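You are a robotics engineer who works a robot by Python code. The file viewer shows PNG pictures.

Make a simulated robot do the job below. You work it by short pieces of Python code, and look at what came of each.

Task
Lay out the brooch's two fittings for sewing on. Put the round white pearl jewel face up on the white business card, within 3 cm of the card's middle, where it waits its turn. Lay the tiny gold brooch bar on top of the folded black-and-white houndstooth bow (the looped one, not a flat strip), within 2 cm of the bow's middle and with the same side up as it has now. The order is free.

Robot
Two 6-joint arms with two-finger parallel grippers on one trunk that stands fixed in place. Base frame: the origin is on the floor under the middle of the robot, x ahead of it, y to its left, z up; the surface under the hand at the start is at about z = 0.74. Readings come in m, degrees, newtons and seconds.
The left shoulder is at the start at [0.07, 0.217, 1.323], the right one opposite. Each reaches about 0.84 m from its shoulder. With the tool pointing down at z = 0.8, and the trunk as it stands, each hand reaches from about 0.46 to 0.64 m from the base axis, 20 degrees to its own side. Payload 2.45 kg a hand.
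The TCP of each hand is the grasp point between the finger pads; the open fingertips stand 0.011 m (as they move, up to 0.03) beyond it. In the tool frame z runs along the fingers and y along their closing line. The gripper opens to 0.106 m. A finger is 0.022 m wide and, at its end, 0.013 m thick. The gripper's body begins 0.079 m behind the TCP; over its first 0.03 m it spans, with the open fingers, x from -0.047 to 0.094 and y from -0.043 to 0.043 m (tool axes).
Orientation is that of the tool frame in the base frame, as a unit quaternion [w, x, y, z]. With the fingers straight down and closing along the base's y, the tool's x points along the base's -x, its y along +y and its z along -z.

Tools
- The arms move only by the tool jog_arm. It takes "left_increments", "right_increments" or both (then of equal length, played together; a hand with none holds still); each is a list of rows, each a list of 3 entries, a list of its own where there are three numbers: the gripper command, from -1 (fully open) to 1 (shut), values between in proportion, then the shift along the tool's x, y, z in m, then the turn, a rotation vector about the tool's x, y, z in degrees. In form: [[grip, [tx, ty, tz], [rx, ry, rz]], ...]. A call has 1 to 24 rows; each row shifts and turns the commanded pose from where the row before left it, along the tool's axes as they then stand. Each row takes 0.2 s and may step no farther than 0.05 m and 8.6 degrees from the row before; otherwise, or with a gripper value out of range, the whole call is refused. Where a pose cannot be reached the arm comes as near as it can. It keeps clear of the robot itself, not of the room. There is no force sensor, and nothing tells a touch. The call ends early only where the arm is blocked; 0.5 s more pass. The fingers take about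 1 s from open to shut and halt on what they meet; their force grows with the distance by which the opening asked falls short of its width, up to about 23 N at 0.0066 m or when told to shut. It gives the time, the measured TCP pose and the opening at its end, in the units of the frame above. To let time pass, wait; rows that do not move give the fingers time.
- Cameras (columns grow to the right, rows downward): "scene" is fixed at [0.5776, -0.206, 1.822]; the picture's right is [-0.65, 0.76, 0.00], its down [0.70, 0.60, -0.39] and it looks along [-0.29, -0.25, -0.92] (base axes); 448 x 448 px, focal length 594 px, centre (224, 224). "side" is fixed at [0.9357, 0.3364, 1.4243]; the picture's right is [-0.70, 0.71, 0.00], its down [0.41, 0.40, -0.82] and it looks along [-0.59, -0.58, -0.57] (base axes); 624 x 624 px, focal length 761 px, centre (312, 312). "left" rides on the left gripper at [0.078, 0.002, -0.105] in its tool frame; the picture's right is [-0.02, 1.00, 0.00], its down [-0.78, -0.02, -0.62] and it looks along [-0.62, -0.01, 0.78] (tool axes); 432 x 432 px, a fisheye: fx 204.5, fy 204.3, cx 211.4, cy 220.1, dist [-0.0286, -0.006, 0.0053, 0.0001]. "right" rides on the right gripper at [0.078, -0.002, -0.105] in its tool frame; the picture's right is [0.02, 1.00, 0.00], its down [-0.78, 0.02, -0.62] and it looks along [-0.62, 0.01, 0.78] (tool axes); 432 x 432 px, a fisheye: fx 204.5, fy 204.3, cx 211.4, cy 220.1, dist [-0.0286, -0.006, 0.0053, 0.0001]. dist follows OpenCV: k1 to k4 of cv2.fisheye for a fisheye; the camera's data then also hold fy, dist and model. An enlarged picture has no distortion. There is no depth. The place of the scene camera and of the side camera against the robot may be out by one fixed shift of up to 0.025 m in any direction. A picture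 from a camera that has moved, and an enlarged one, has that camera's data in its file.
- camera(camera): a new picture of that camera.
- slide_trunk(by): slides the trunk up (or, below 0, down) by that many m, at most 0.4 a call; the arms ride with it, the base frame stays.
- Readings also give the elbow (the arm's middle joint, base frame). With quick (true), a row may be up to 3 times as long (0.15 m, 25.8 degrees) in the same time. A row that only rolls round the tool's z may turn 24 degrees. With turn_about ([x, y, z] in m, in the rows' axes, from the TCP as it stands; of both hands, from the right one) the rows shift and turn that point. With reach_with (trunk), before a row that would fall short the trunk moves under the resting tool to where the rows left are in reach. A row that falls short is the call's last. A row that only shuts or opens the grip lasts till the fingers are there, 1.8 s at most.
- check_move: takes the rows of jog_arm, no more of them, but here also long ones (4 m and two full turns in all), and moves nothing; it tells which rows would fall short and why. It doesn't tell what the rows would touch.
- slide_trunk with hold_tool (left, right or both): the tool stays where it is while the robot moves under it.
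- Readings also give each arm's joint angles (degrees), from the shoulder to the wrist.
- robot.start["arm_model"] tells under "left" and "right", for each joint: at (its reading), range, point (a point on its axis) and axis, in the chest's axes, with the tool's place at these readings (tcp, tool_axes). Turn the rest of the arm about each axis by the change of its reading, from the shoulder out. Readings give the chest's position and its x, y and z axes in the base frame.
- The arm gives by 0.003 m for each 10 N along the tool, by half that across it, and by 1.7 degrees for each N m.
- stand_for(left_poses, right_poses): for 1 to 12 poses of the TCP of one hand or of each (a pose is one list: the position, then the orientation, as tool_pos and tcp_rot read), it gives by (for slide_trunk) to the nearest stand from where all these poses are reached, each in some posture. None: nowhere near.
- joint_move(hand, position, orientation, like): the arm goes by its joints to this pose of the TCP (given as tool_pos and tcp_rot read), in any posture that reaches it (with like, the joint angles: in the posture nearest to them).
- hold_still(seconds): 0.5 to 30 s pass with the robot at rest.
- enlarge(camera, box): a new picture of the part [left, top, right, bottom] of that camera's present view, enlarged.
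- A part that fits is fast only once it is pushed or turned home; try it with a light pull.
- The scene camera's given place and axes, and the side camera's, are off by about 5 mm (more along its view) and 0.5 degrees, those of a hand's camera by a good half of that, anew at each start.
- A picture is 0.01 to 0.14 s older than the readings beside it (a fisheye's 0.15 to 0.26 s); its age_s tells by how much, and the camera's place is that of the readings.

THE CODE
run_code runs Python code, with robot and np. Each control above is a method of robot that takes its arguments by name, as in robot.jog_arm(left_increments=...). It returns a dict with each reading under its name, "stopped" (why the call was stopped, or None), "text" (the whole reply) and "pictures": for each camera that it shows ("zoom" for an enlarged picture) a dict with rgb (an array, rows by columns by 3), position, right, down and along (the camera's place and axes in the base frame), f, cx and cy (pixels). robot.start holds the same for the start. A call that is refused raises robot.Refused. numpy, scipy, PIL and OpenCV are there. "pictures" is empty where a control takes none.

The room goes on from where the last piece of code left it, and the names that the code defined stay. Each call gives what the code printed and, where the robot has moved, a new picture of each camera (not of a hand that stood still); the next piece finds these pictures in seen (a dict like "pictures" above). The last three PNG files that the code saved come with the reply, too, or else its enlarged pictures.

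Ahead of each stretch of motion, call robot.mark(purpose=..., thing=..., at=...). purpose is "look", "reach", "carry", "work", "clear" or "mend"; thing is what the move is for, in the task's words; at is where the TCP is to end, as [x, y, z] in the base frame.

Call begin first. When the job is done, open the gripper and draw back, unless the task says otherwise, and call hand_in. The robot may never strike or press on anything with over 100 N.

Request:
begin()

```text
The code runs in /workdir/runs/start0.
time_s: 0.0
left_tool_pos: [0.5319, 0.2155, 0.9543]
left_tcp_rot: [-0.001, 0.0, 1.0, 0.002]
left_width: 0.106
left_joint angles: [25.2, 0.0, 0.0, 89.2, 0.0, -114.3, 0.0]
left_elbow: [0.2232, 0.2144, 1.0668]
right_tool_pos: [0.3574, -0.3705, 0.9539]
right_tcp_rot: [-0.001, 0.0, 1.0, 0.001]
right_width: 0.106
right_joint angles: [-23.3, 80.4, 0.0, 121.4, 69.6, -75.1, 32.1]
right_elbow: [0.0786, -0.5058, 1.2656]
trunk travel left (down, up): [-0.796, 0.144]
chest position: [0.0028, -0.001, 1.3233]
chest axes: [[1.0, 0.0002, -0.0025], [-0.0002, 1.0, 0.0011], [0.0025, -0.0011, 1.0]]
at 0 s; pictures: scene, right, left, side
```

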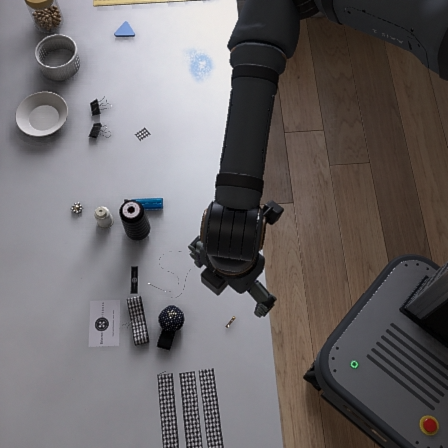

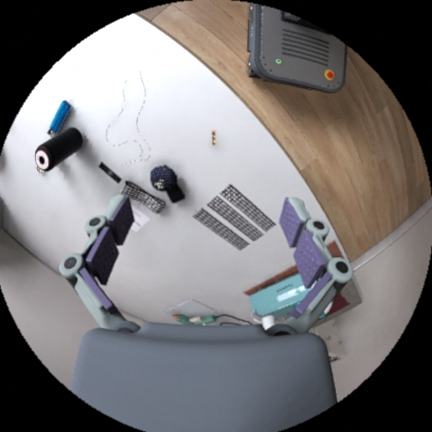

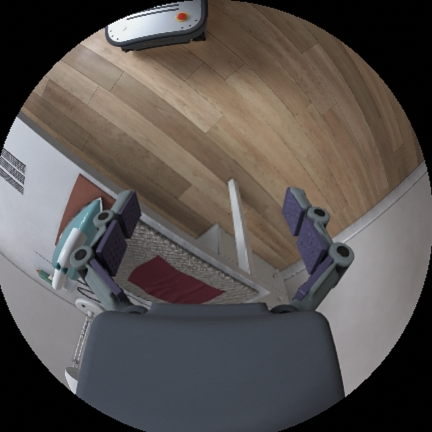

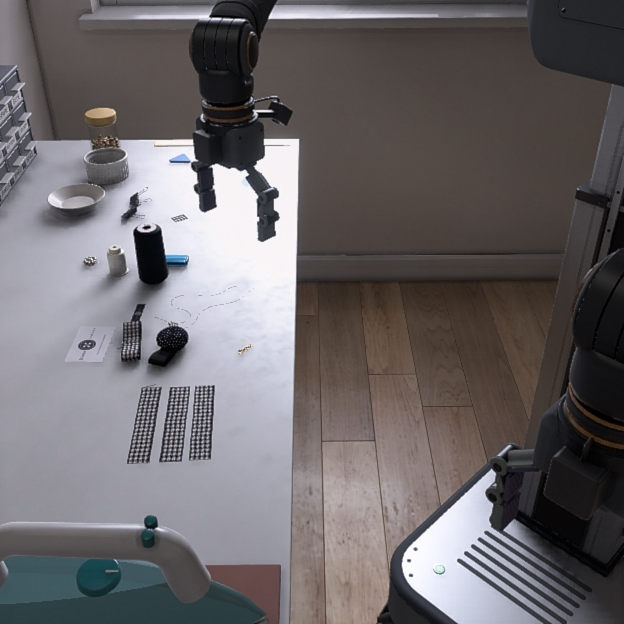

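```python
from PIL import Image
print(robot.start.keys())
for k,v in robot.start['pictures'].items():
    print(k,{a:b for a,b in v.items() if a!='rgb'})
print(robot.start['arm_model'])
def zoom(cam,box,name=None):
    r=robot.enlarge(camera=cam,box=box)
    p=r['pictures']['zoom']
    if name: Image.fromarray(p['rgb']).save(name)
    return p
z1=zoom('scene',[60,190,120,250],'z1.png')
z2=zoom('scene',[80,270,190,380],'z2.png')
z3=zoom('scene',[205,295,255,345],'z3.png')
print({a:b for a,b in z1.items() if a!='rgb'}, z1['rgb'].shape)
```

```text
dict_keys(['stopped', 'text', 'time_s', 'left_tool_pos', 'left_tcp_rot', 'left_width', 'left_joint angles', 'left_elbow', 'right_tool_pos', 'right_tcp_rot', 'right_width', 'right_joint angles', 'right_elbow', 'trunk travel left (down, up)', 'chest position', 'chest axes', 'pictures', 'arm_model'])
scene {'position': array([ 0.5776, -0.206 ,  1.822 ]), 'right': array([-0.6505,  0.7595,  0.    ]), 'down': array([ 0.7007,  0.6002, -0.3859]), 'along': array([-0.2931, -0.251 , -0.9226]), 'f': 593.6, 'cx': 224.0, 'cy': 224.0, 'age_s': 0.103}
right {'position': array([ 0.2789, -0.3719,  1.0602]), 'right': array([-0.0226,  0.9998,  0.0022]), 'down': array([0.7847, 0.0164, 0.6197]), 'along': array([ 0.6195,  0.0157, -0.7849]), 'f': 204.5, 'cx': 211.4, 'cy': 220.1, 'fy': 204.3, 'dist': array([-0.0286, -0.006 ,  0.0053,  0.0001]), 'model': 'fisheye', 'age_s': 0.181}
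left {'position': array([0.4533, 0.2172, 1.0604]), 'right': array([0.0221, 0.9998, 0.0017]), 'down': array([ 0.7835, -0.0185,  0.6211]), 'along': array([ 0.6209, -0.0123, -0.7837]), 'f': 204.5, 'cx': 211.4, 'cy': 220.1, 'fy': 204.3, 'dist': array([-0.0286, -0.006 ,  0.0053,  0.0001]), 'model': 'fisheye', 'age_s': 0.212}
side {'position': array([0.9357, 0.3364, 1.4243]), 'right': array([-0.7014,  0.7128,  0.    ]), 'down': array([ 0.407 ,  0.4005, -0.8209]), 'along': array([-0.5851, -0.5758, -0.571 ]), 'f': 761.1, 'cx': 312.0, 'cy': 312.0, 'age_s': 0.093}
{'left': {'at': [25.2, 0.01, 0.0, 89.21, 0.01, -114.32, 0.0], 'range': [[-66.0, 170.0], [-23.0, 147.0], [0.0, 0.0], [2.0, 144.0], [-164.0, 164.0], [-115.0, 55.0], [-172.0, 172.0]], 'point': [[0.0667, 0.1491, 0.0005], [0.0667, 0.2181, 0.0004], [0.1049, 0.218, -0.0803], [0.2208, 0.2179, -0.2559], [0.327, 0.2179, -0.24], [0.5264, 0.218, -0.1489], [0.5266, 0.2179, -0.2039]], 'axis': [[0.0, -1.0, 0.0011], [0.9038, 0.0004, 0.428], [0.0, 0.0, 0.0], [0.0001, -1.0, 0.0009], [-0.9096, -0.0004, -0.4155], [0.0, -1.0, 0.0011], [-0.004, 0.0011, 1.0]], 'slides': [False, False, False, False, False, False, False], 'tcp': [0.5273, 0.2178, -0.3659], 'tool_axes': [[-1.0, 0.0, -0.004], [0.0, 1.0, -0.0011], [0.004, -0.0011, -1.0]]}, 'right': {'at': [-23.25, 80.38, 0.0, 121.4, 69.61, -75.08, 32.1], 'range': [[-66.0, 170.0], [-23.0, 147.0], [0.0, 0.0], [2.0, 144.0], [-164.0, 164.0], [-115.0, 55.0], [-172.0, 172.0]], 'point': [[0.0667, -0.1463, 0.0008], [0.0667, -0.2153, 0.0008], [0.0609, -0.3033, -0.0128], [0.0744, -0.5088, -0.0562], [0.1714, -0.4807, -0.0925], [0.351, -0.3681, -0.1485], [0.3512, -0.3682, -0.2035]], 'axis': [[0.0, -1.0, 0.0011], [-0.9197, 0.0004, 0.3925], [0.0, 0.0, 0.0], [0.387, -0.1662, 0.907], [0.8192, 0.5135, -0.2555], [0.5316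, -0.847, 0.0022], [0.0029, -0.0008, -1.0]], 'slides': [False, False, False, False, False, False, False], 'tcp': [0.3517, -0.3683, -0.3655], 'tool_axes': [[-1.0, -0.0003, -0.0029], [-0.0003, 1.0, -0.0008], [0.0029, -0.0008, -1.0]]}}
{'position': array([ 0.5776, -0.206 ,  1.822 ]), 'right': array([-0.6505,  0.7595,  0.    ]), 'down': array([ 0.7007,  0.6002, -0.3859]), 'along': array([-0.2931, -0.251 , -0.9226]), 'f': 4432.3, 'cx': 1224.5, 'cy': 253.9, 'age_s': 0.103} (448, 448, 3)
at 0 s; pictures: z1.png, z2.png, z3.png
```

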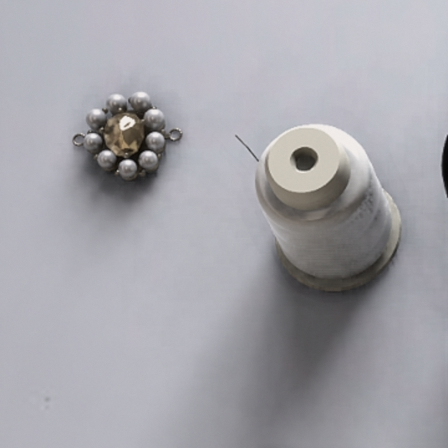

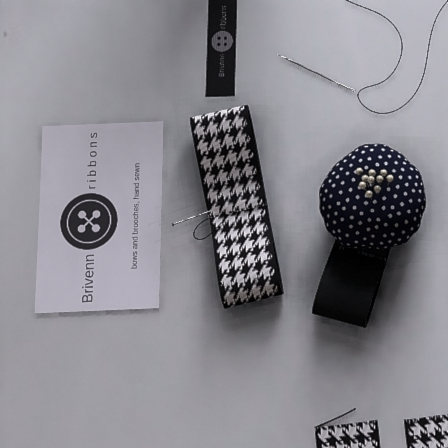

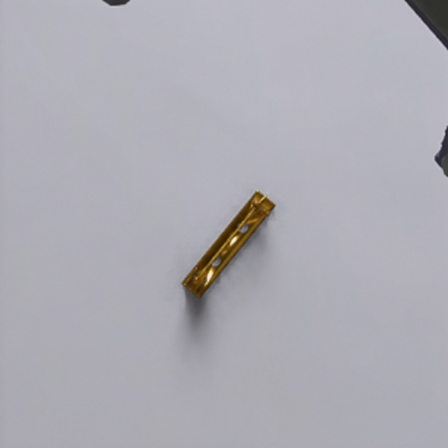

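```python
s1=zoom('side',[65,230,135,300],'s1.png')
s2=zoom('side',[60,285,200,385],'s2.png')
s3=zoom('side',[222,328,266,372],'s3.png')
```

```text
at 0 s; pictures: s1.png, s2.png, s3.png
```

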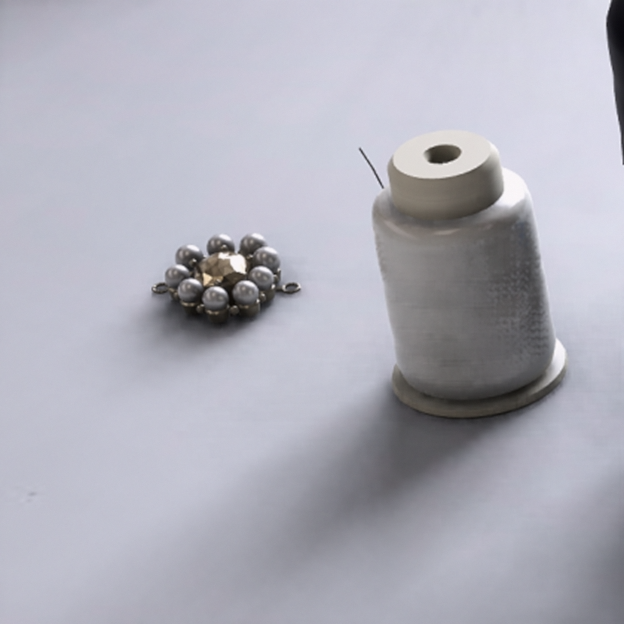

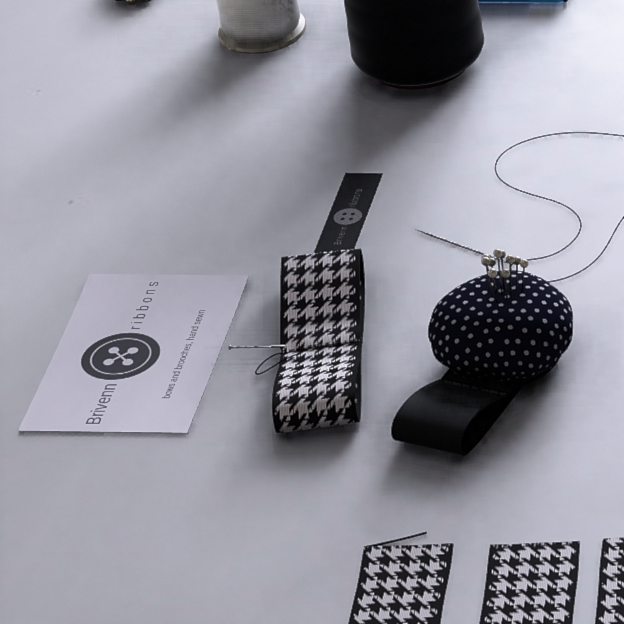

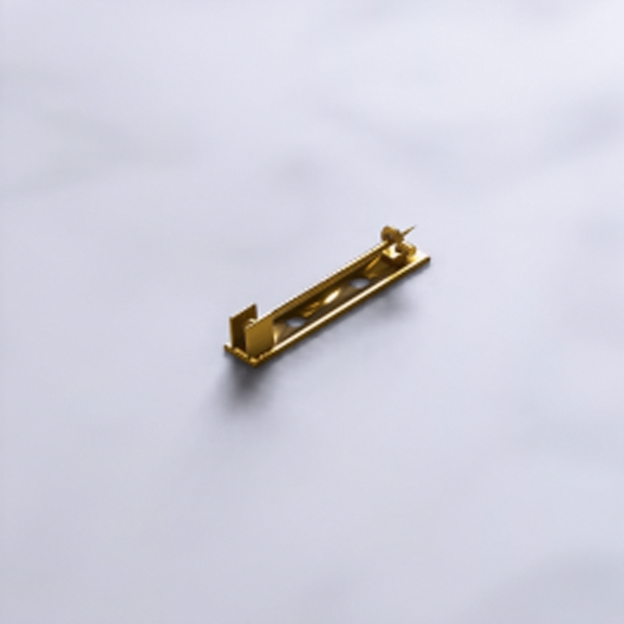

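```python
r1=zoom('right',[194,118,234,158],'r1.png')
r2=zoom('right',[90,150,200,240],'r2.png')
r3=zoom('right',[10,90,110,190],'r3.png')
for r in (r1,r2,r3): print({a:b for a,b in r.items() if a!='rgb'}, r['rgb'].shape)
```

```text
{'position': array([ 0.2789, -0.3719,  1.0602]), 'right': array([-0.0226,  0.9998,  0.0022]), 'down': array([0.7847, 0.0164, 0.6197]), 'along': array([ 0.6195,  0.0157, -0.7849]), 'f': 1611.6, 'cx': 193.2, 'cy': 915.5, 'age_s': 0.181} (432, 432, 3)
{'position': array([ 0.2789, -0.3719,  1.0602]), 'right': array([-0.0226,  0.9998,  0.0022]), 'down': array([0.7847, 0.0164, 0.6197]), 'along': array([ 0.6195,  0.0157, -0.7849]), 'f': 647.8, 'cx': 468.2, 'cy': 314.7, 'age_s': 0.181} (432, 432, 3)
{'position': array([ 0.2789, -0.3719,  1.0602]), 'right': array([-0.0226,  0.9998,  0.0022]), 'down': array([0.7847, 0.0164, 0.6197]), 'along': array([ 0.6195,  0.0157, -0.7849]), 'f': 218.0, 'cx': 467.5, 'cy': 467.5, 'age_s': 0.181} (432, 432, 3)
at 0 s; pictures: r1.png, r2.png, r3.png
```

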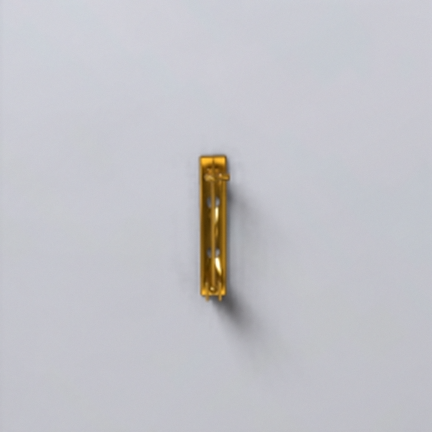

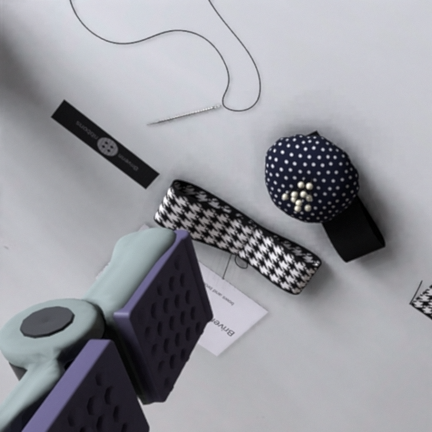

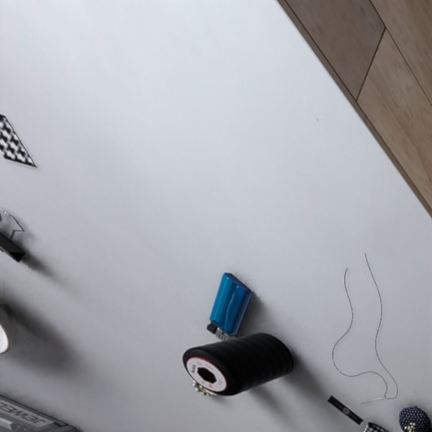

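```python
import cv2
from scipy.spatial.transform import Rotation as Rot
def ray(p,u,v):
    if p.get('model')=='fisheye':
        K=np.array([[p['f'],0,p['cx']],[0,p['fy'],p['cy']],[0,0,1]])
        x,y=cv2.fisheye.undistortPoints(np.array([[[u,v]]],float),K,np.array(p['dist'],float))[0,0]
    else:
        x,y=(u-p['cx'])/p['f'],(v-p['cy'])/p['f']
    d=x*np.array(p['right'])+y*np.array(p['down'])+np.array(p['along'])
    return np.array(p['position'],float),d/np.linalg.norm(d)
def proj(p,X):
    d=np.array(X)-p['position']; c=np.array([d@p['right'],d@p['down'],d@p['along']])
    if p.get('model')=='fisheye':
        K=np.array([[p['f'],0,p['cx']],[0,p['fy'],p['cy']],[0,0,1]])
        return cv2.fisheye.distortPoints(np.array([[c[:2]/c[2]]]),K,np.array(p['dist'],float))[0,0]
    return np.array([p['cx']+p['f']*c[0]/c[2],p['cy']+p['f']*c[1]/c[2]])
def onz(p,u,v,z):
    o,d=ray(p,u,v); return o+d*(z-o[2])/d[2]
def tri(*obs):
    A=np.zeros((3,3));b=np.zeros(3);R=[ray(*o) for o in obs]
    for o,d in R:
        M=np.eye(3)-np.outer(d,d);A+=M;b+=M@o
    X=np.linalg.solve(A,b)
    return X,[round(float(np.linalg.norm(np.cross(X-o,d))),4) for o,d in R]
np.set_printoptions(precision=4,suppress=True)
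F={'needle_tip':((z2,279,55),(s2,416,229),(r2,147,124)),
'label_a':((z2,206,96.5),None,(r2,146,189)),
'label_b':((z2,234.5,95.5),None,(r2,159.5,175)),
'label_c':(None,(s2,346,173),(r2,51.5,116)),
'label_d':(None,(s2,382,174),(r2,65,100)),
'card_br':((z2,159.5,308),(s2,188,433),(r2,269,312)),
'card_bl':((z2,35,312.5),(s2,19,431),(r2,217,356)),
'card_tr':((z2,162.5,121.5),(s2,248,276),None),
'card_tl':((z2,42,125.5),(s2,90,274),None),
'hole1':((z3,244,229),(s3,360,284),(r1,213.5,203)),
'hole2':((z3,216,263),(s3,296,323),(r1,213.5,254)),
'jewel':((z1,125,133),(s1,223,266),None),
}
for k,(a,b,c) in F.items():
    print(k)
    if a and b: print('  sc+side',*tri(a,b))
    if a and c: print('  sc+r',*tri(a,c))
    if b and c: print('  side+r',*tri(b,c))
    print('  z.74', [onz(*o,0.74)[:2] if o else None for o in (a,b,c)])
```

```text
needle_tip
  sc+side [ 0.4165 -0.5289  0.736 ] [0.0034, 0.0034]
  sc+r [ 0.417  -0.5361  0.7269] [0.0026, 0.0026]
  side+r [ 0.4121 -0.5331  0.7336] [0.0023, 0.0023]
  z.74 [array([ 0.4199, -0.5295]), array([ 0.4168, -0.5219]), array([ 0.4111, -0.5322])]
label_a
  sc+r [ 0.4543 -0.5471  0.7285] [0.0021, 0.0021]
  z.74 [array([ 0.4563, -0.5415]), None, array([ 0.448 , -0.5432])]
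label_b
  sc+r [ 0.4454 -0.5372  0.7287] [0.002, 0.002]
  z.74 [array([ 0.4474, -0.5318]), None, array([ 0.4394, -0.5336])]
label_c
  side+r [ 0.4088 -0.5806  0.7337] [0.0025, 0.0025]
  z.74 [None, array([ 0.4138, -0.5685]), array([ 0.4079, -0.5793])]
label_d
  side+r [ 0.4002 -0.5706  0.7338] [0.0026, 0.0026]
  z.74 [None, array([ 0.4051, -0.5588]), array([ 0.3995, -0.5695])]
card_br
  sc+side [ 0.5366 -0.4883  0.7353] [0.004, 0.004]
  sc+r [ 0.5397 -0.4929  0.7303] [0.0011, 0.0011]
  side+r [ 0.5335 -0.4898  0.7351] [0.0027, 0.0027]
  z.74 [array([ 0.5402, -0.4892]), array([ 0.5362, -0.4802]), array([ 0.5321, -0.4905])]
card_bl
  sc+side [ 0.5742 -0.5295  0.7345] [0.0041, 0.0041]
  sc+r [ 0.5775 -0.5338  0.7316] [0.0013, 0.0013]
  side+r [ 0.5714 -0.5304  0.7352] [0.003, 0.003]
  z.74 [array([ 0.5778, -0.53  ]), array([ 0.5739, -0.52  ]), array([ 0.5699, -0.5311])]
card_tr
  sc+side [ 0.4743 -0.5476  0.7359] [0.0039, 0.0039]
  z.74 [array([ 0.4779, -0.5484]), array([ 0.4739, -0.5399]), None]
card_tl
  sc+side [ 0.5116 -0.5887  0.7353] [0.0041, 0.0041]
  z.74 [array([ 0.5154, -0.5892]), array([ 0.5114, -0.5796]), None]
hole1
  sc+side [ 0.3677 -0.3614  0.7367] [0.0033, 0.0033]
  sc+r [ 0.3668 -0.3655  0.7189] [0.0004, 0.0004]
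  side+r [ 0.3623 -0.3646  0.7328] [0.0011, 0.0011]
  z.74 [array([ 0.371 , -0.3628]), array([ 0.3676, -0.3563]), array([ 0.3612, -0.3655])]
hole2
  sc+side [ 0.3768 -0.3611  0.7367] [0.0034, 0.0034]
  sc+r [ 0.3764 -0.3652  0.7198] [0.0004, 0.0004]
  side+r [ 0.3716 -0.3642  0.733 ] [0.0012, 0.0012]
  z.74 [array([ 0.3802, -0.3626]), array([ 0.3766, -0.3561]), array([ 0.3704, -0.3653])]
jewel
  sc+side [ 0.3955 -0.7447  0.7398] [0.0037, 0.0037]
  z.74 [array([ 0.3986, -0.7467]), array([ 0.3927, -0.7419]), None]
at 0 s; pictures: none, as the robot has not moved
```

```python
g1=zoom('side',[180,140,300,260],'g1.png')
g2=zoom('side',[105,310,160,365],'g2.png')
g3=zoom('scene',[110,292,166,348],'g3.png')
```

```text
at 0 s; pictures: g1.png, g2.png, g3.png
```

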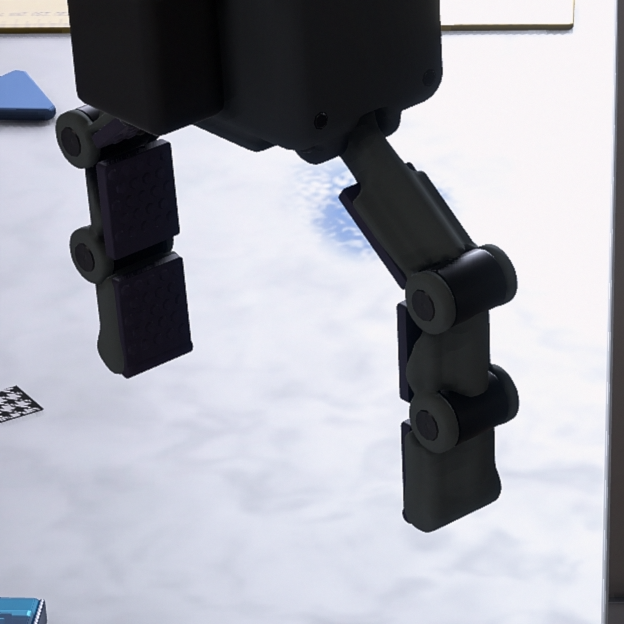

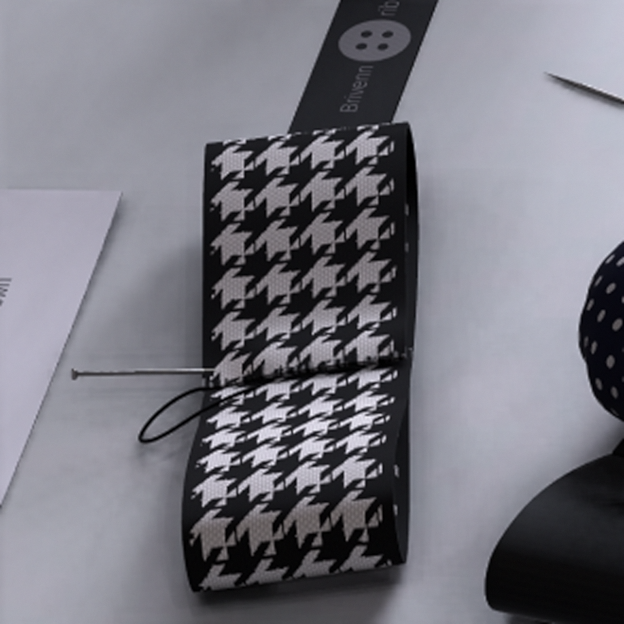

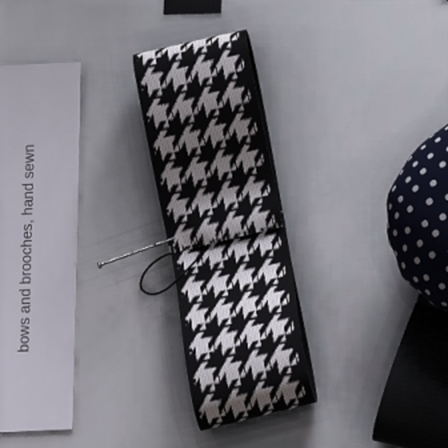

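```python
f1=zoom('right',[80,185,160,265],'f1.png')
f2=zoom('right',[262,185,342,265],'f2.png')
f3=zoom('right',[116,170,172,226],'f3.png')
```

```text
at 0 s; pictures: f1.png, f2.png, f3.png
```

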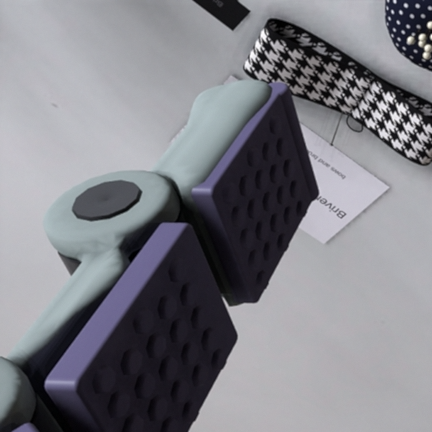

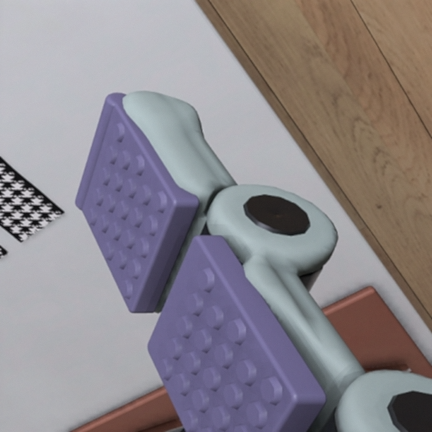

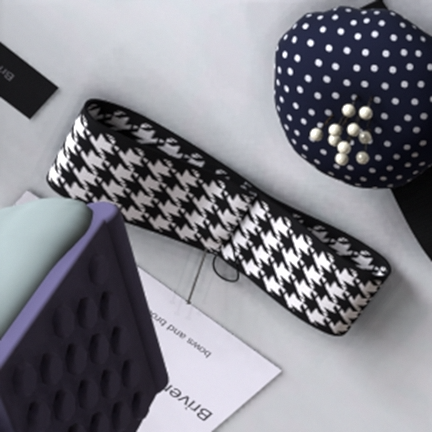

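```python
from scipy.optimize import least_squares
def R_of(q): return Rot.from_quat([q[1],q[2],q[3],q[0]]).as_matrix()
P0=np.array(robot.start['right_tool_pos']);R0=R_of(robot.start['right_tcp_rot'])
# fingertip pad corners, tool frame -> pixels
for sx in(1,-1):
  for sy in(1,-1):
    X=P0+R0@np.array([sx*.011,sy*.053,.011])
    print(sx,sy,proj(g1,X),proj(f1 if sy<0 else f2,X))
G={'pinhead':((g3,100,265),(g2,75,374),(f3,189,302)),
'pinentry':((g3,172,241),(g2,215,371),(f3,206,253)),
'pintip':((g3,283,215),(g2,412,353),(f3,252,186)),
}
for k,(a,b,c) in G.items():
    print(k,tri(a,b),tri(b,c))
st=zoom('side',[120,210,200,290],'st.png'); sc=zoom('scene',[105,185,170,250],'sc.png')
```

```text
1 1 [476.8716 470.6224] [114.6264  74.7785]
1 -1 [206.1468 336.8643] [312.8797  62.6899]
-1 1 [412.0218 501.2728] [ 81.8598 182.1981]
-1 -1 [141.7642 364.0746] [340.9273 171.7297]
pinhead (array([ 0.5061, -0.5081,  0.7431]), [0.0038, 0.0038]) (array([ 0.5028, -0.5101,  0.7426]), [0.0026, 0.0026])
pinentry (array([ 0.4908, -0.5002,  0.7395]), [0.0041, 0.0041]) (array([ 0.4875, -0.5025,  0.7392]), [0.0032, 0.0032])
pintip (array([ 0.4699, -0.4852,  0.7391]), [0.0038, 0.0038]) (array([ 0.4665, -0.4867,  0.7384]), [0.0022, 0.0022])
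at 0 s; pictures: st.png, sc.png
```

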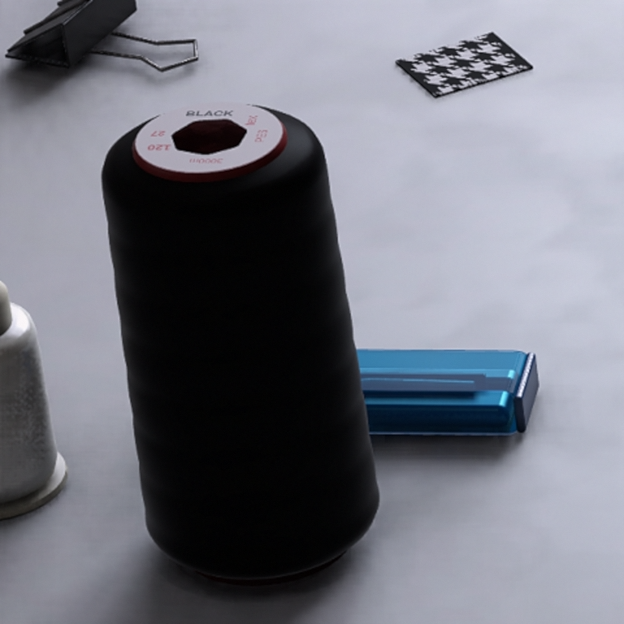

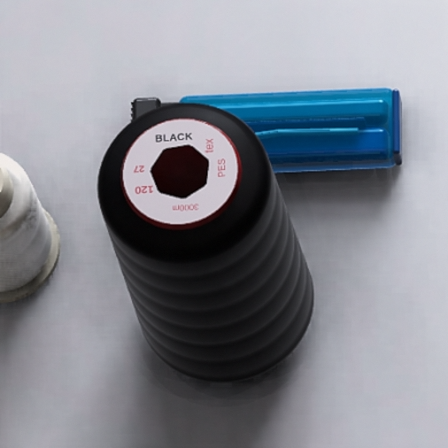

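```python
print('black top',tri((sc,180,171),(st,210,135),(r3,205,374)))
print('white top',tri((z1,304,159),(s1,443,154)))
print('white base', onz(s1,479,375,0.738), onz(s1,393,380,0.738),onz(s1,566,355,0.738))
print('pins top',tri((z2,374,180),(s2,503,260)),tri((s2,503,260),(r2,299,196)))
print('cushion',onz(z2,373,197,0.757),onz(z2,320,200,0.753),onz(z2,426,200,0.753), onz(r2,313,178,.753))
for n,a,b,c in [('bow far L',(134,55),(206,145),(47,180)),('far R',(246,30),(408,122),(88,100)),('near L',(199,428),(192,590),(340,335)),('near R',(316,400),(406,560),(392,270))]:
    print(n,tri((g3,*a),(g2,*b)),tri((g2,*b),(f3,*c)))
print('jewel rings',tri((z1,79,140),(s1,160,288)),tri((z1,175,134),(s1,291,287)))
print('jewel pearls',tri((z1,128,169),(s1,216,298)),tri((z1,140,101),(s1,253,244)))
def Rdown(yaw): return Rot.from_euler('z',yaw,degrees=True).as_matrix()@np.diag([-1.,1,-1])
def q_of(R):
    q=Rot.from_matrix(R).as_quat(); return [q[3],q[0],q[1],q[2]]
poses=[([.366,-.365,.765],1),([.477,-.494,.775],54),([.39,-.745,.765],130),([.39,-.745,.85],130),([.52,-.537,.765],130)]
print(robot.stand_for(right_poses=[list(p)+q_of(Rdown(y)) for p,y in poses])['text'])
def rows_from(P,R,way):
    rows=[]
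    for g,p,Rn in way:
        rows.append([float(g),[float(x) for x in R.T@(np.array(p)-P)],[float(x) for x in Rot.from_matrix(R.T@Rn).as_rotvec(degrees=True)]])
        P,R=np.array(p,float),Rn
    return rows
print(robot.check_move(right_increments=rows_from(P0,R0,[(0,p,Rdown(y)) for p,y in poses]))['text'])
```

```text
black top (array([ 0.3473, -0.6232,  0.8332]), [0.005, 0.0036, 0.0048])
white top (array([ 0.3779, -0.6832,  0.7827]), [0.0036, 0.0036])
white base [ 0.3788 -0.6747  0.738 ] [ 0.3914 -0.6849  0.738 ] [ 0.363 -0.669  0.738]
pins top (array([ 0.4363, -0.4459,  0.7744]), [0.0036, 0.0036]) (array([ 0.4317, -0.4497,  0.7718]), [0.0022, 0.0022])
cushion [ 0.4431 -0.447   0.757 ] [ 0.4591 -0.4651  0.753 ] [ 0.4281 -0.4289  0.753 ] [ 0.4329 -0.4481  0.753 ]
bow far L (array([ 0.4659, -0.5365,  0.7451]), [0.0034, 0.0034]) (array([ 0.4624, -0.5393,  0.744 ]), [0.0024, 0.0024])
far R (array([ 0.4445, -0.5204,  0.746 ]), [0.0036, 0.0036]) (array([ 0.4396, -0.5237,  0.7432]), [0.0013, 0.0013])
near L (array([ 0.5177, -0.4661,  0.7372]), [0.0042, 0.0042]) (array([ 0.5155, -0.4679,  0.7384]), [0.0043, 0.0043])
near R (array([ 0.4959, -0.4499,  0.7387]), [0.0041, 0.0041]) (array([ 0.493 , -0.451 ,  0.7386]), [0.0026, 0.0026])
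jewel rings (array([ 0.404 , -0.7556,  0.7339]), [0.0037, 0.0037]) (array([ 0.386 , -0.7371,  0.7341]), [0.0038, 0.0038])
jewel pearls (array([ 0.4021, -0.7371,  0.7386]), [0.0038, 0.0038]) (array([ 0.3862, -0.7488,  0.7392]), [0.0037, 0.0037])
by: None
right hand would fall short: row 3, 4, 5 (row 3: the arm is stretched; short by 0.158 m and 44.0 degrees; the last pose is in reach with the trunk moved by -0.05 m; with reach_with the robot looks for a place from which the rows are in reach)
at 0 s; pictures: scene, side
```

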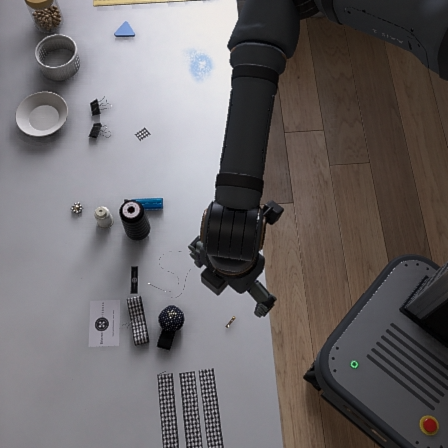

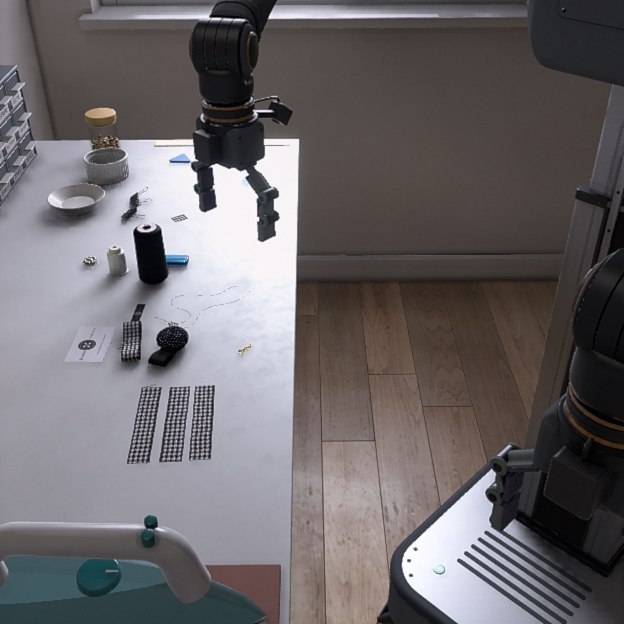

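```python
S=robot.start['pictures']
e1=onz(S['side'],298,145,.735);e2=onz(S['side'],291,600,.735);print(e1,e2)
d=(e2-e1)/np.linalg.norm(e2-e1); print('left hand from edge',np.cross(d,np.array([.532,.2155,.735])-e1)[2])
def Rlean(yaw,lean): # fingers lean toward the tool's +x
    return Rdown(yaw)@Rot.from_euler('y',lean,degrees=True).as_matrix()
for lean in (4,6,8,10,12,15,18):
    R=Rlean(125,lean)
    print(lean,R[:,2],robot.stand_for(right_poses=[[.394,-.746,.765]+q_of(R),[.394,-.746,.83]+q_of(R),[.52,-.537,.765]+q_of(R)])['text'])
```

```text
[-0.2308 -0.8571  0.735 ] [ 0.6138 -0.0107  0.735 ]
left hand from edge 0.2176516368989525
4 [ 0.04   -0.0571 -0.9976] by: None
6 [ 0.06   -0.0856 -0.9945] by: None
8 [ 0.0798 -0.114  -0.9903] by: None
10 [ 0.0996 -0.1422 -0.9848] by: -0.3
12 [ 0.1193 -0.1703 -0.9781] by: -0.3
15 [ 0.1485 -0.212  -0.9659] by: -0.4
18 [ 0.1772 -0.2531 -0.9511] by: None
at 0 s; pictures: scene, side
```

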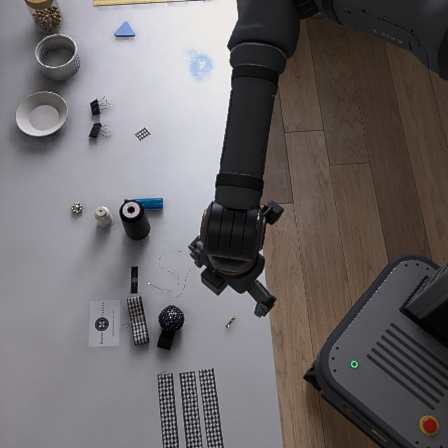

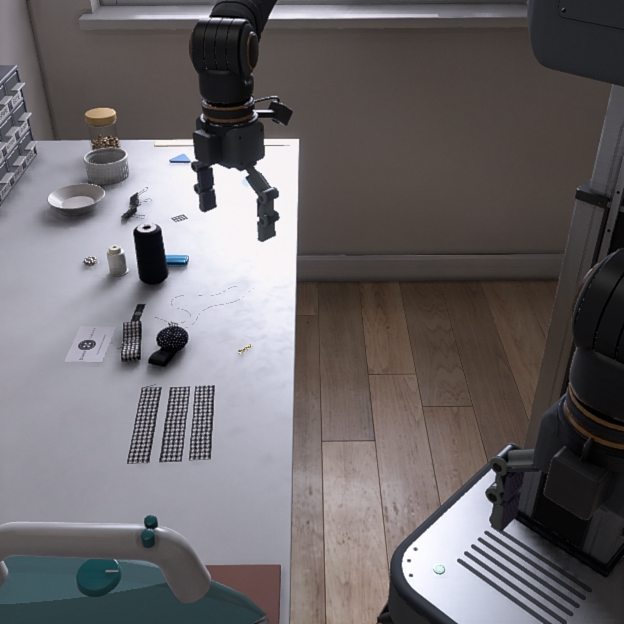

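```python
AM=robot.start['arm_model']['right']
at=np.array(AM['at']);rng=np.array(AM['range']);pts=np.array(AM['point']);axs=np.array(AM['axis'])
CP=np.array(robot.start['chest position']);CA=np.array(robot.start['chest axes']).T
TA=np.array(AM['tool_axes']).T
def fk(q,dz=0,full=False):
    R=np.eye(3);t=np.zeros(3);J=[]
    for i in range(7):
        J.append(CP+[0,0,dz]+CA@(R@pts[i]+t))
        if i==2: continue
        Ri=Rot.from_rotvec(axs[i]/np.linalg.norm(axs[i])*np.radians(q[i]-at[i])).as_matrix()
        t=R@(pts[i]-Ri@pts[i])+t;R=R@Ri
    p=CP+[0,0,dz]+CA@(R@np.array(AM['tcp'])+t)
    return (p,CA@R@TA,J) if full else (p,CA@R@TA)
idx=[0,1,3,4,5,6]
def ik(p,R,dz,q0=at):
    def f(x):
        q=np.zeros(7);q[idx]=x;pp,RR=fk(q,dz)
        return np.r_[pp-p,0.2*Rot.from_matrix(RR.T@R).as_rotvec()]
    s=least_squares(f,np.clip(np.array(q0)[idx],rng[idx,0]+.01,rng[idx,1]-.01),bounds=(rng[idx,0],rng[idx,1]),x_scale=50,xtol=1e-10,ftol=1e-12,gtol=1e-12)
    q=np.zeros(7);q[idx]=s.x;return q,np.linalg.norm(s.fun)
print(fk(at)[0],P0)
for dz in(-.12,-.2,-.25,-.3):
    print('dz',dz);q=at
    for n,p,R in [('bar',[.366,-.365,.765],Rdown(1)),('bow',[.477,-.494,.775],Rdown(54)),('up',[.46,-.55,.88],Rdown(70)),('jew hi',[.394,-.746,.88],Rlean(125,12)),('jew10',[.394,-.746,.765],Rlean(125,10)),('jew12',[.394,-.746,.765],Rlean(125,12)),('jew15',[.394,-.746,.765],Rlean(125,15)),('card',[.52,-.537,.765],Rlean(125,12)),('card145',[.52,-.537,.765],Rlean(145,12))]:
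        q,e=ik(np.array(p),R,dz,q);print('  ',n,q.round(0),round(e,4),fk(q,dz,True)[2][3].round(2))
```

```text
[ 0.3537 -0.3688  0.9565] [ 0.3574 -0.3705  0.9539]
dz -0.12
   bar [-14.  46.   0. 111.  44. -91.  14.] 0.0 [ 0.05 -0.43  1.  ]
   bow [ 17.  41.   0.  72.  39. -93. -66.] 0.0 [ 0.16 -0.41  1.  ]
   up [  19.   56.    0.   76.   53. -101.  -82.] 0.0 [ 0.15 -0.46  1.06]
   jew hi [  15.   69.    0.   50.   61.  -78. -161.] 0.0 [ 0.13 -0.49  1.11]
   jew10 [  29.   55.    0.   27.   45.  -66. -172.] 0.0071 [ 0.18 -0.46  1.07]
   jew12 [  28.   55.    0.   28.   46.  -65. -172.] 0.0027 [ 0.18 -0.46  1.07]
   jew15 [  22.   56.    0.   34.   50.  -63. -169.] 0.0 [ 0.16 -0.46  1.06]
   card [  23.   37.    0.   63.   26.  -82. -140.] 0.0 [ 0.19 -0.4   1.  ]
   card145 [  21.   40.    0.   65.   33.  -79. -161.] 0.0 [ 0.18 -0.41  1.  ]
dz -0.2
   bar [-15.  68.   0. 120.  64. -88.  27.] 0.0 [ 0.07 -0.49  1.01]
   bow [  19.   47.    0.   81.   46. -103.  -61.] 0.0 [ 0.16 -0.44  0.94]
   up [  25.   60.    0.   80.   57. -110.  -80.] 0.0 [ 0.16 -0.47  1.  ]
   jew hi [  16.   77.    0.   55.   66.  -85. -159.] 0.0 [ 0.12 -0.51  1.07]
   jew10 [  24.   63.    0.   41.   53.  -77. -167.] 0.0 [ 0.15 -0.48  1.01]
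   jew12 [  18.   65.    0.   46.   56.  -75. -164.] 0.0 [ 0.14 -0.49  1.01]
   jew15 [  10.   68.    0.   51.   61.  -70. -159.] 0.0 [ 0.12 -0.49  1.02]
   card [  23.   43.    0.   74.   31.  -93. -137.] 0.0 [ 0.18 -0.42  0.94]
   card145 [  21.   46.    0.   75.   38.  -89. -156.] 0.0 [ 0.17 -0.43  0.94]
dz -0.25
   bar [-17.  90.   0. 123.  81. -77.  33.] 0.0042 [ 0.1  -0.51  1.07]
   bow [-45. 129.   0.  84. 133. -49. -60.] 0.0 [ 0.22 -0.45  1.19]
   up [-26. 120.   0.  80. 123. -70. -80.] 0.0 [ 0.16 -0.47  1.19]
   jew hi [ -18.  103.    0.   55.  106.  -71. -158.] 0.0 [ 0.12 -0.51  1.13]
   jew10 [ -56.  112.    0.   48.  142.  -52. -169.] 0.0 [ 0.18 -0.49  1.11]
   jew12 [ -51.  109.    0.   52.  134.  -50. -165.] 0.0 [ 0.16 -0.5   1.11]
   jew15 [ -42.  104.    0.   57.  120.  -48. -158.] 0.0 [ 0.14 -0.5   1.11]
   card [ -52.  134.    0.   78.  130.  -39. -127.] 0.0 [ 0.25 -0.43  1.18]
   card145 [ -50.  131.    0.   79.  131.  -37. -151.] 0.0 [ 0.24 -0.44  1.18]
dz -0.3
   bar [ -8.  90.   0. 124.  86. -86.  33.] 0.0107 [ 0.1  -0.51  1.02]
   bow [-36. 127.   0.  86. 130. -57. -58.] 0.0 [ 0.2  -0.45  1.15]
   up [-21. 122.   0.  78. 125. -76. -80.] 0.0 [ 0.15 -0.47  1.16]
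   jew hi [ -15.  106.    0.   54.  107.  -76. -159.] 0.0 [ 0.12 -0.5   1.1 ]
   jew10 [ -40.  108.    0.   51.  126.  -60. -164.] 0.0 [ 0.15 -0.5   1.07]
   jew12 [ -33.  104.    0.   55.  116.  -60. -160.] 0.0 [ 0.13 -0.5   1.07]
   jew15 [ -18.   95.    0.   60.   97.  -64. -154.] 0.0 [ 0.11 -0.51  1.04]
   card [ -43.  132.    0.   80.  126.  -46. -126.] 0.0 [ 0.23 -0.44  1.15]
   card145 [ -41.  129.    0.   81.  126.  -45. -149.] 0.0 [ 0.21 -0.45  1.14]
at 0 s; pictures: none, as the robot has not moved
```

```python
def show(r):
    for k in ('stopped','time_s','right_tool_pos','right_tcp_rot','right_width','right_joint angles','chest position'): print(k,r.get(k))
robot.mark(purpose='reach',thing='tiny gold brooch bar',at=[.366,-.365,.766])
rA=robot.slide_trunk(by=-0.12);show(rA)
PA=np.array(rA['right_tool_pos']);RA=R_of(rA['right_tcp_rot'])
cA=robot.camera(camera='right')['pictures']['right']
def zat(cam,X,half,name=None,base=None):
    p=base or robot.camera(camera=cam)['pictures'][cam]
    u,v=proj(p,X);return zoom(cam,[int(round(u-half)),int(round(v-half)),int(round(u+half)),int(round(v+half))],name)
a1=zat('right',[.366,-.365,.736],26,'a1.png',cA)
a2=zat('right',[.47,-.5,.74],45,'a2.png',cA)
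```

```text
stopped None
time_s 2.0
right_tool_pos [0.3574, -0.3689, 0.8355]
right_tcp_rot [-0.002, 0.0, 1.0, 0.001]
right_width 0.106
right_joint angles [-23.1, 80.5, 0.0, 121.4, 69.8, -75.2, 32.0]
chest position [0.0031, -0.0011, 1.2029]
at 2 s; pictures: scene, right, left, side, a1.png, a2.png
```

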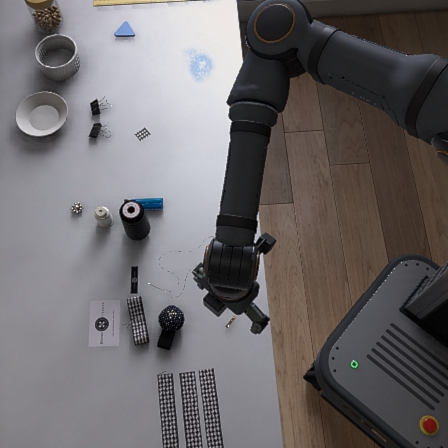

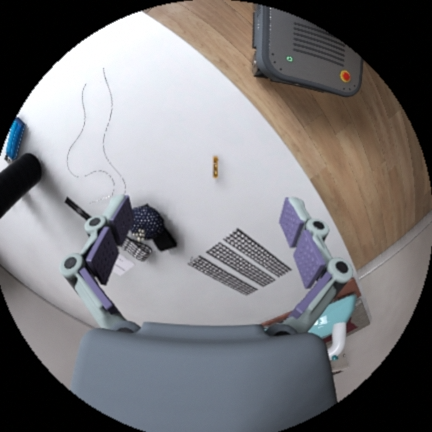

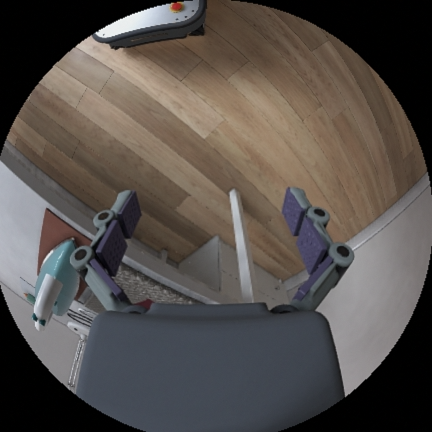

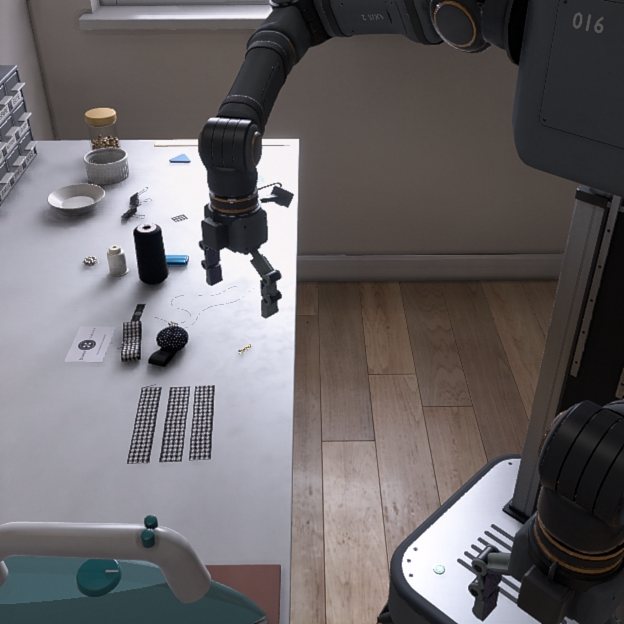

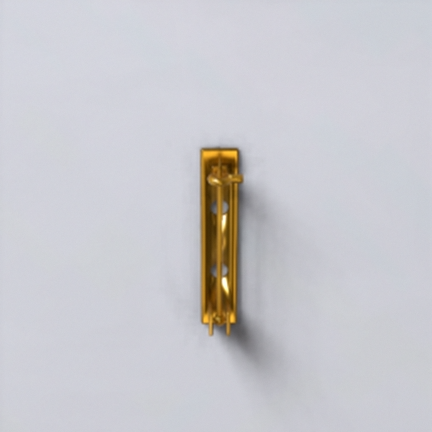

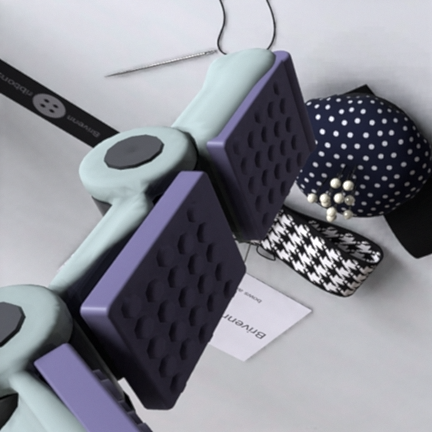

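```python
print(a1['position'],a1['along'])
print('hole1',tri((r1,213.5,203),(a1,219.5,207)),'hole2',tri((r1,213.5,254),(a1,219.5,270)))
print('needle',tri((r2,147,124),(a2,106,76)),'card br',tri((r2,269,312),(a2,313,310)),'bl',tri((r2,217,356),(a2,244,362)))
for z in(.733,.736,.739):
    print(z,[onz(a1,*p,z)[:2] for p in [(200.5,148.5),(239,148.5),(201.5,323),(236.5,323)]])
gA=zoom('side',[190,240,300,370],'gA.png')
for sx in(1,-1):
  for sy in(1,-1):
    X=PA+RA@np.array([sx*.011,sy*.053,.011]);print(sx,sy,proj(gA,X))
```

```text
[ 0.2791 -0.3718  0.9416] [ 0.6187  0.0152 -0.7855]
hole1 (array([ 0.3601, -0.3654,  0.7443]), [0.0002, 0.0002]) hole2 (array([ 0.3694, -0.3651,  0.7436]), [0.0003, 0.0003])
needle (array([ 0.4102, -0.5307,  0.7426]), [0.0003, 0.0003]) card br (array([ 0.5299, -0.4893,  0.7428]), [0.0001, 0.0001]) bl (array([ 0.5658, -0.5286,  0.7447]), [0.0002, 0.0002])
0.733 [array([ 0.3564, -0.3677]), array([ 0.3563, -0.3624]), array([ 0.3826, -0.3668]), array([ 0.3825, -0.3616])]
0.736 [array([ 0.3553, -0.3677]), array([ 0.3552, -0.3625]), array([ 0.3811, -0.3669]), array([ 0.381 , -0.3618])]
0.739 [array([ 0.3542, -0.3678]), array([ 0.3541, -0.3626]), array([ 0.3797, -0.3669]), array([ 0.3796, -0.3619])]
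1 1 [456.2999 315.1861]
1 -1 [220.3538 179.4144]
-1 1 [400.4443 346.2211]
-1 -1 [164.8498 207.1746]
at 2 s; pictures: gA.png
```

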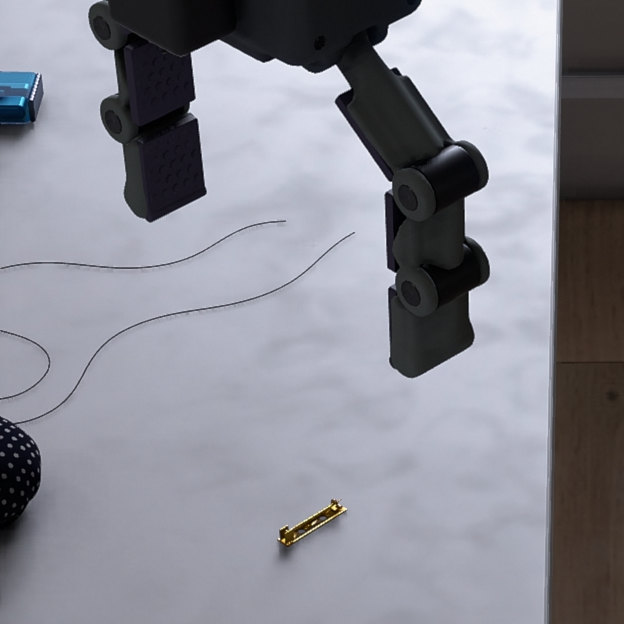

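```python
from scipy.spatial.transform import Slerp
def G(w): return float(np.clip(1-2*w/0.106,-1,1))
cmdP,cmdR=PA.copy(),RA.copy()
def line(p0,R0_,p1,R1,n,g0,g1=None,ease=True):
    sl=Slerp([0,1],Rot.from_matrix([R0_,R1]));out=[]
    for i in range(1,n+1):
        t=i/n;s=(0.5-0.5*np.cos(np.pi*t)) if ease else t
        out.append((g0 if g1 is None else g0+(g1-g0)*t,np.array(p0)+(np.array(p1)-np.array(p0))*s,sl(s).as_matrix()))
    return out
def go(way,**kw):
    global cmdP,cmdR,P,R
    r=robot.jog_arm(right_increments=rows_from(cmdP,cmdR,way),**kw)
    cmdP,cmdR=np.array(way[-1][1],float),way[-1][2]
    P=np.array(r['right_tool_pos']);R=R_of(r['right_tcp_rot'])
    show(r);print('cmd',cmdP,'err',P-cmdP,Rot.from_matrix(R@cmdR.T).as_rotvec(degrees=True));return r
robot.mark(purpose='reach',thing='tiny gold brooch bar',at=[.364,-.363,.77])
rB=go(line(cmdP,cmdR,[.364,-.363,.795],Rdown(1.8),5,G(.02)))
PB,RB=P.copy(),R.copy()
cB=robot.camera(camera='right')['pictures']['right']
b1=zoom('right',[170,150,260,240],'b1.png')
gB=zoom('side',[205,290,285,370],'gB.png')
```

```text
stopped None
time_s 3.7
right_tool_pos [0.362, -0.3645, 0.795]
right_tcp_rot [0.001, -0.015, 1.0, -0.001]
right_width 0.0199
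right_joint angles [-16.0, 55.0, 0.0, 116.9, 51.8, -90.0, 20.0]
chest position [0.0028, -0.001, 1.2029]
cmd [ 0.364 -0.363  0.795] err [-0.002  -0.0015  0.    ] [-0.1128 -0.1164 -0.0813]
at 4 s; pictures: scene, right, side, b1.png, gB.png
```

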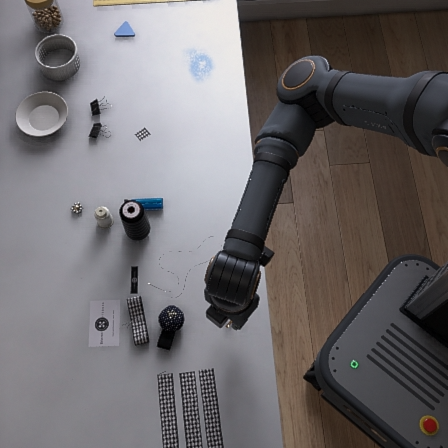

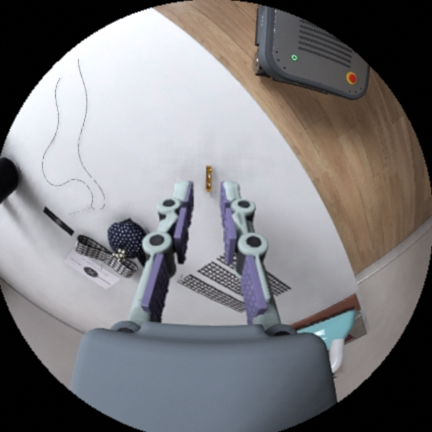

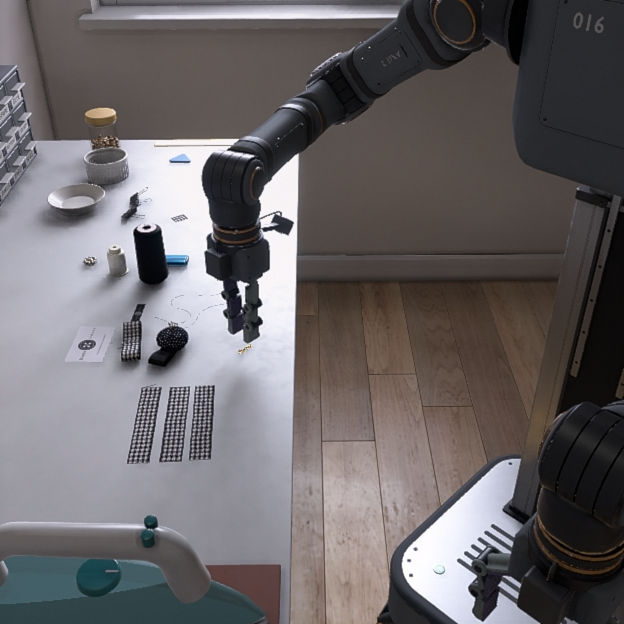

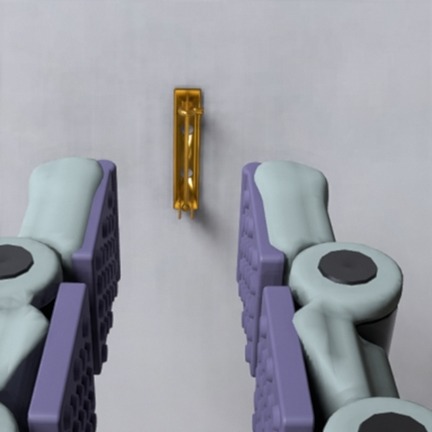

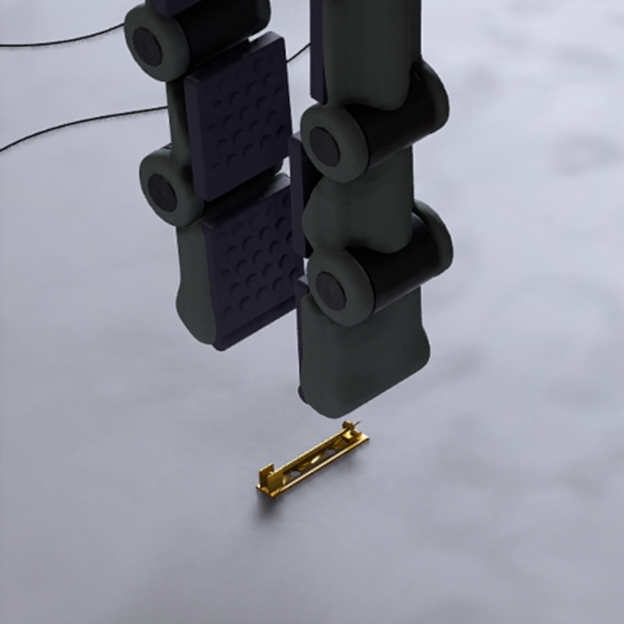

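```python
b2=zoom('right',[180,158,236,214],'b2.png')
Image.fromarray(b2['rgb']).resize((1296,1296),Image.BICUBIC).save('b2.png')
gB2=zoom('side',[222,316,264,358],'gB2.png')
Image.fromarray(gB2['rgb']).resize((1248,1248),Image.BICUBIC).save('gB2.png')
```

```text
at 4 s; pictures: b2.png, gB2.png
```

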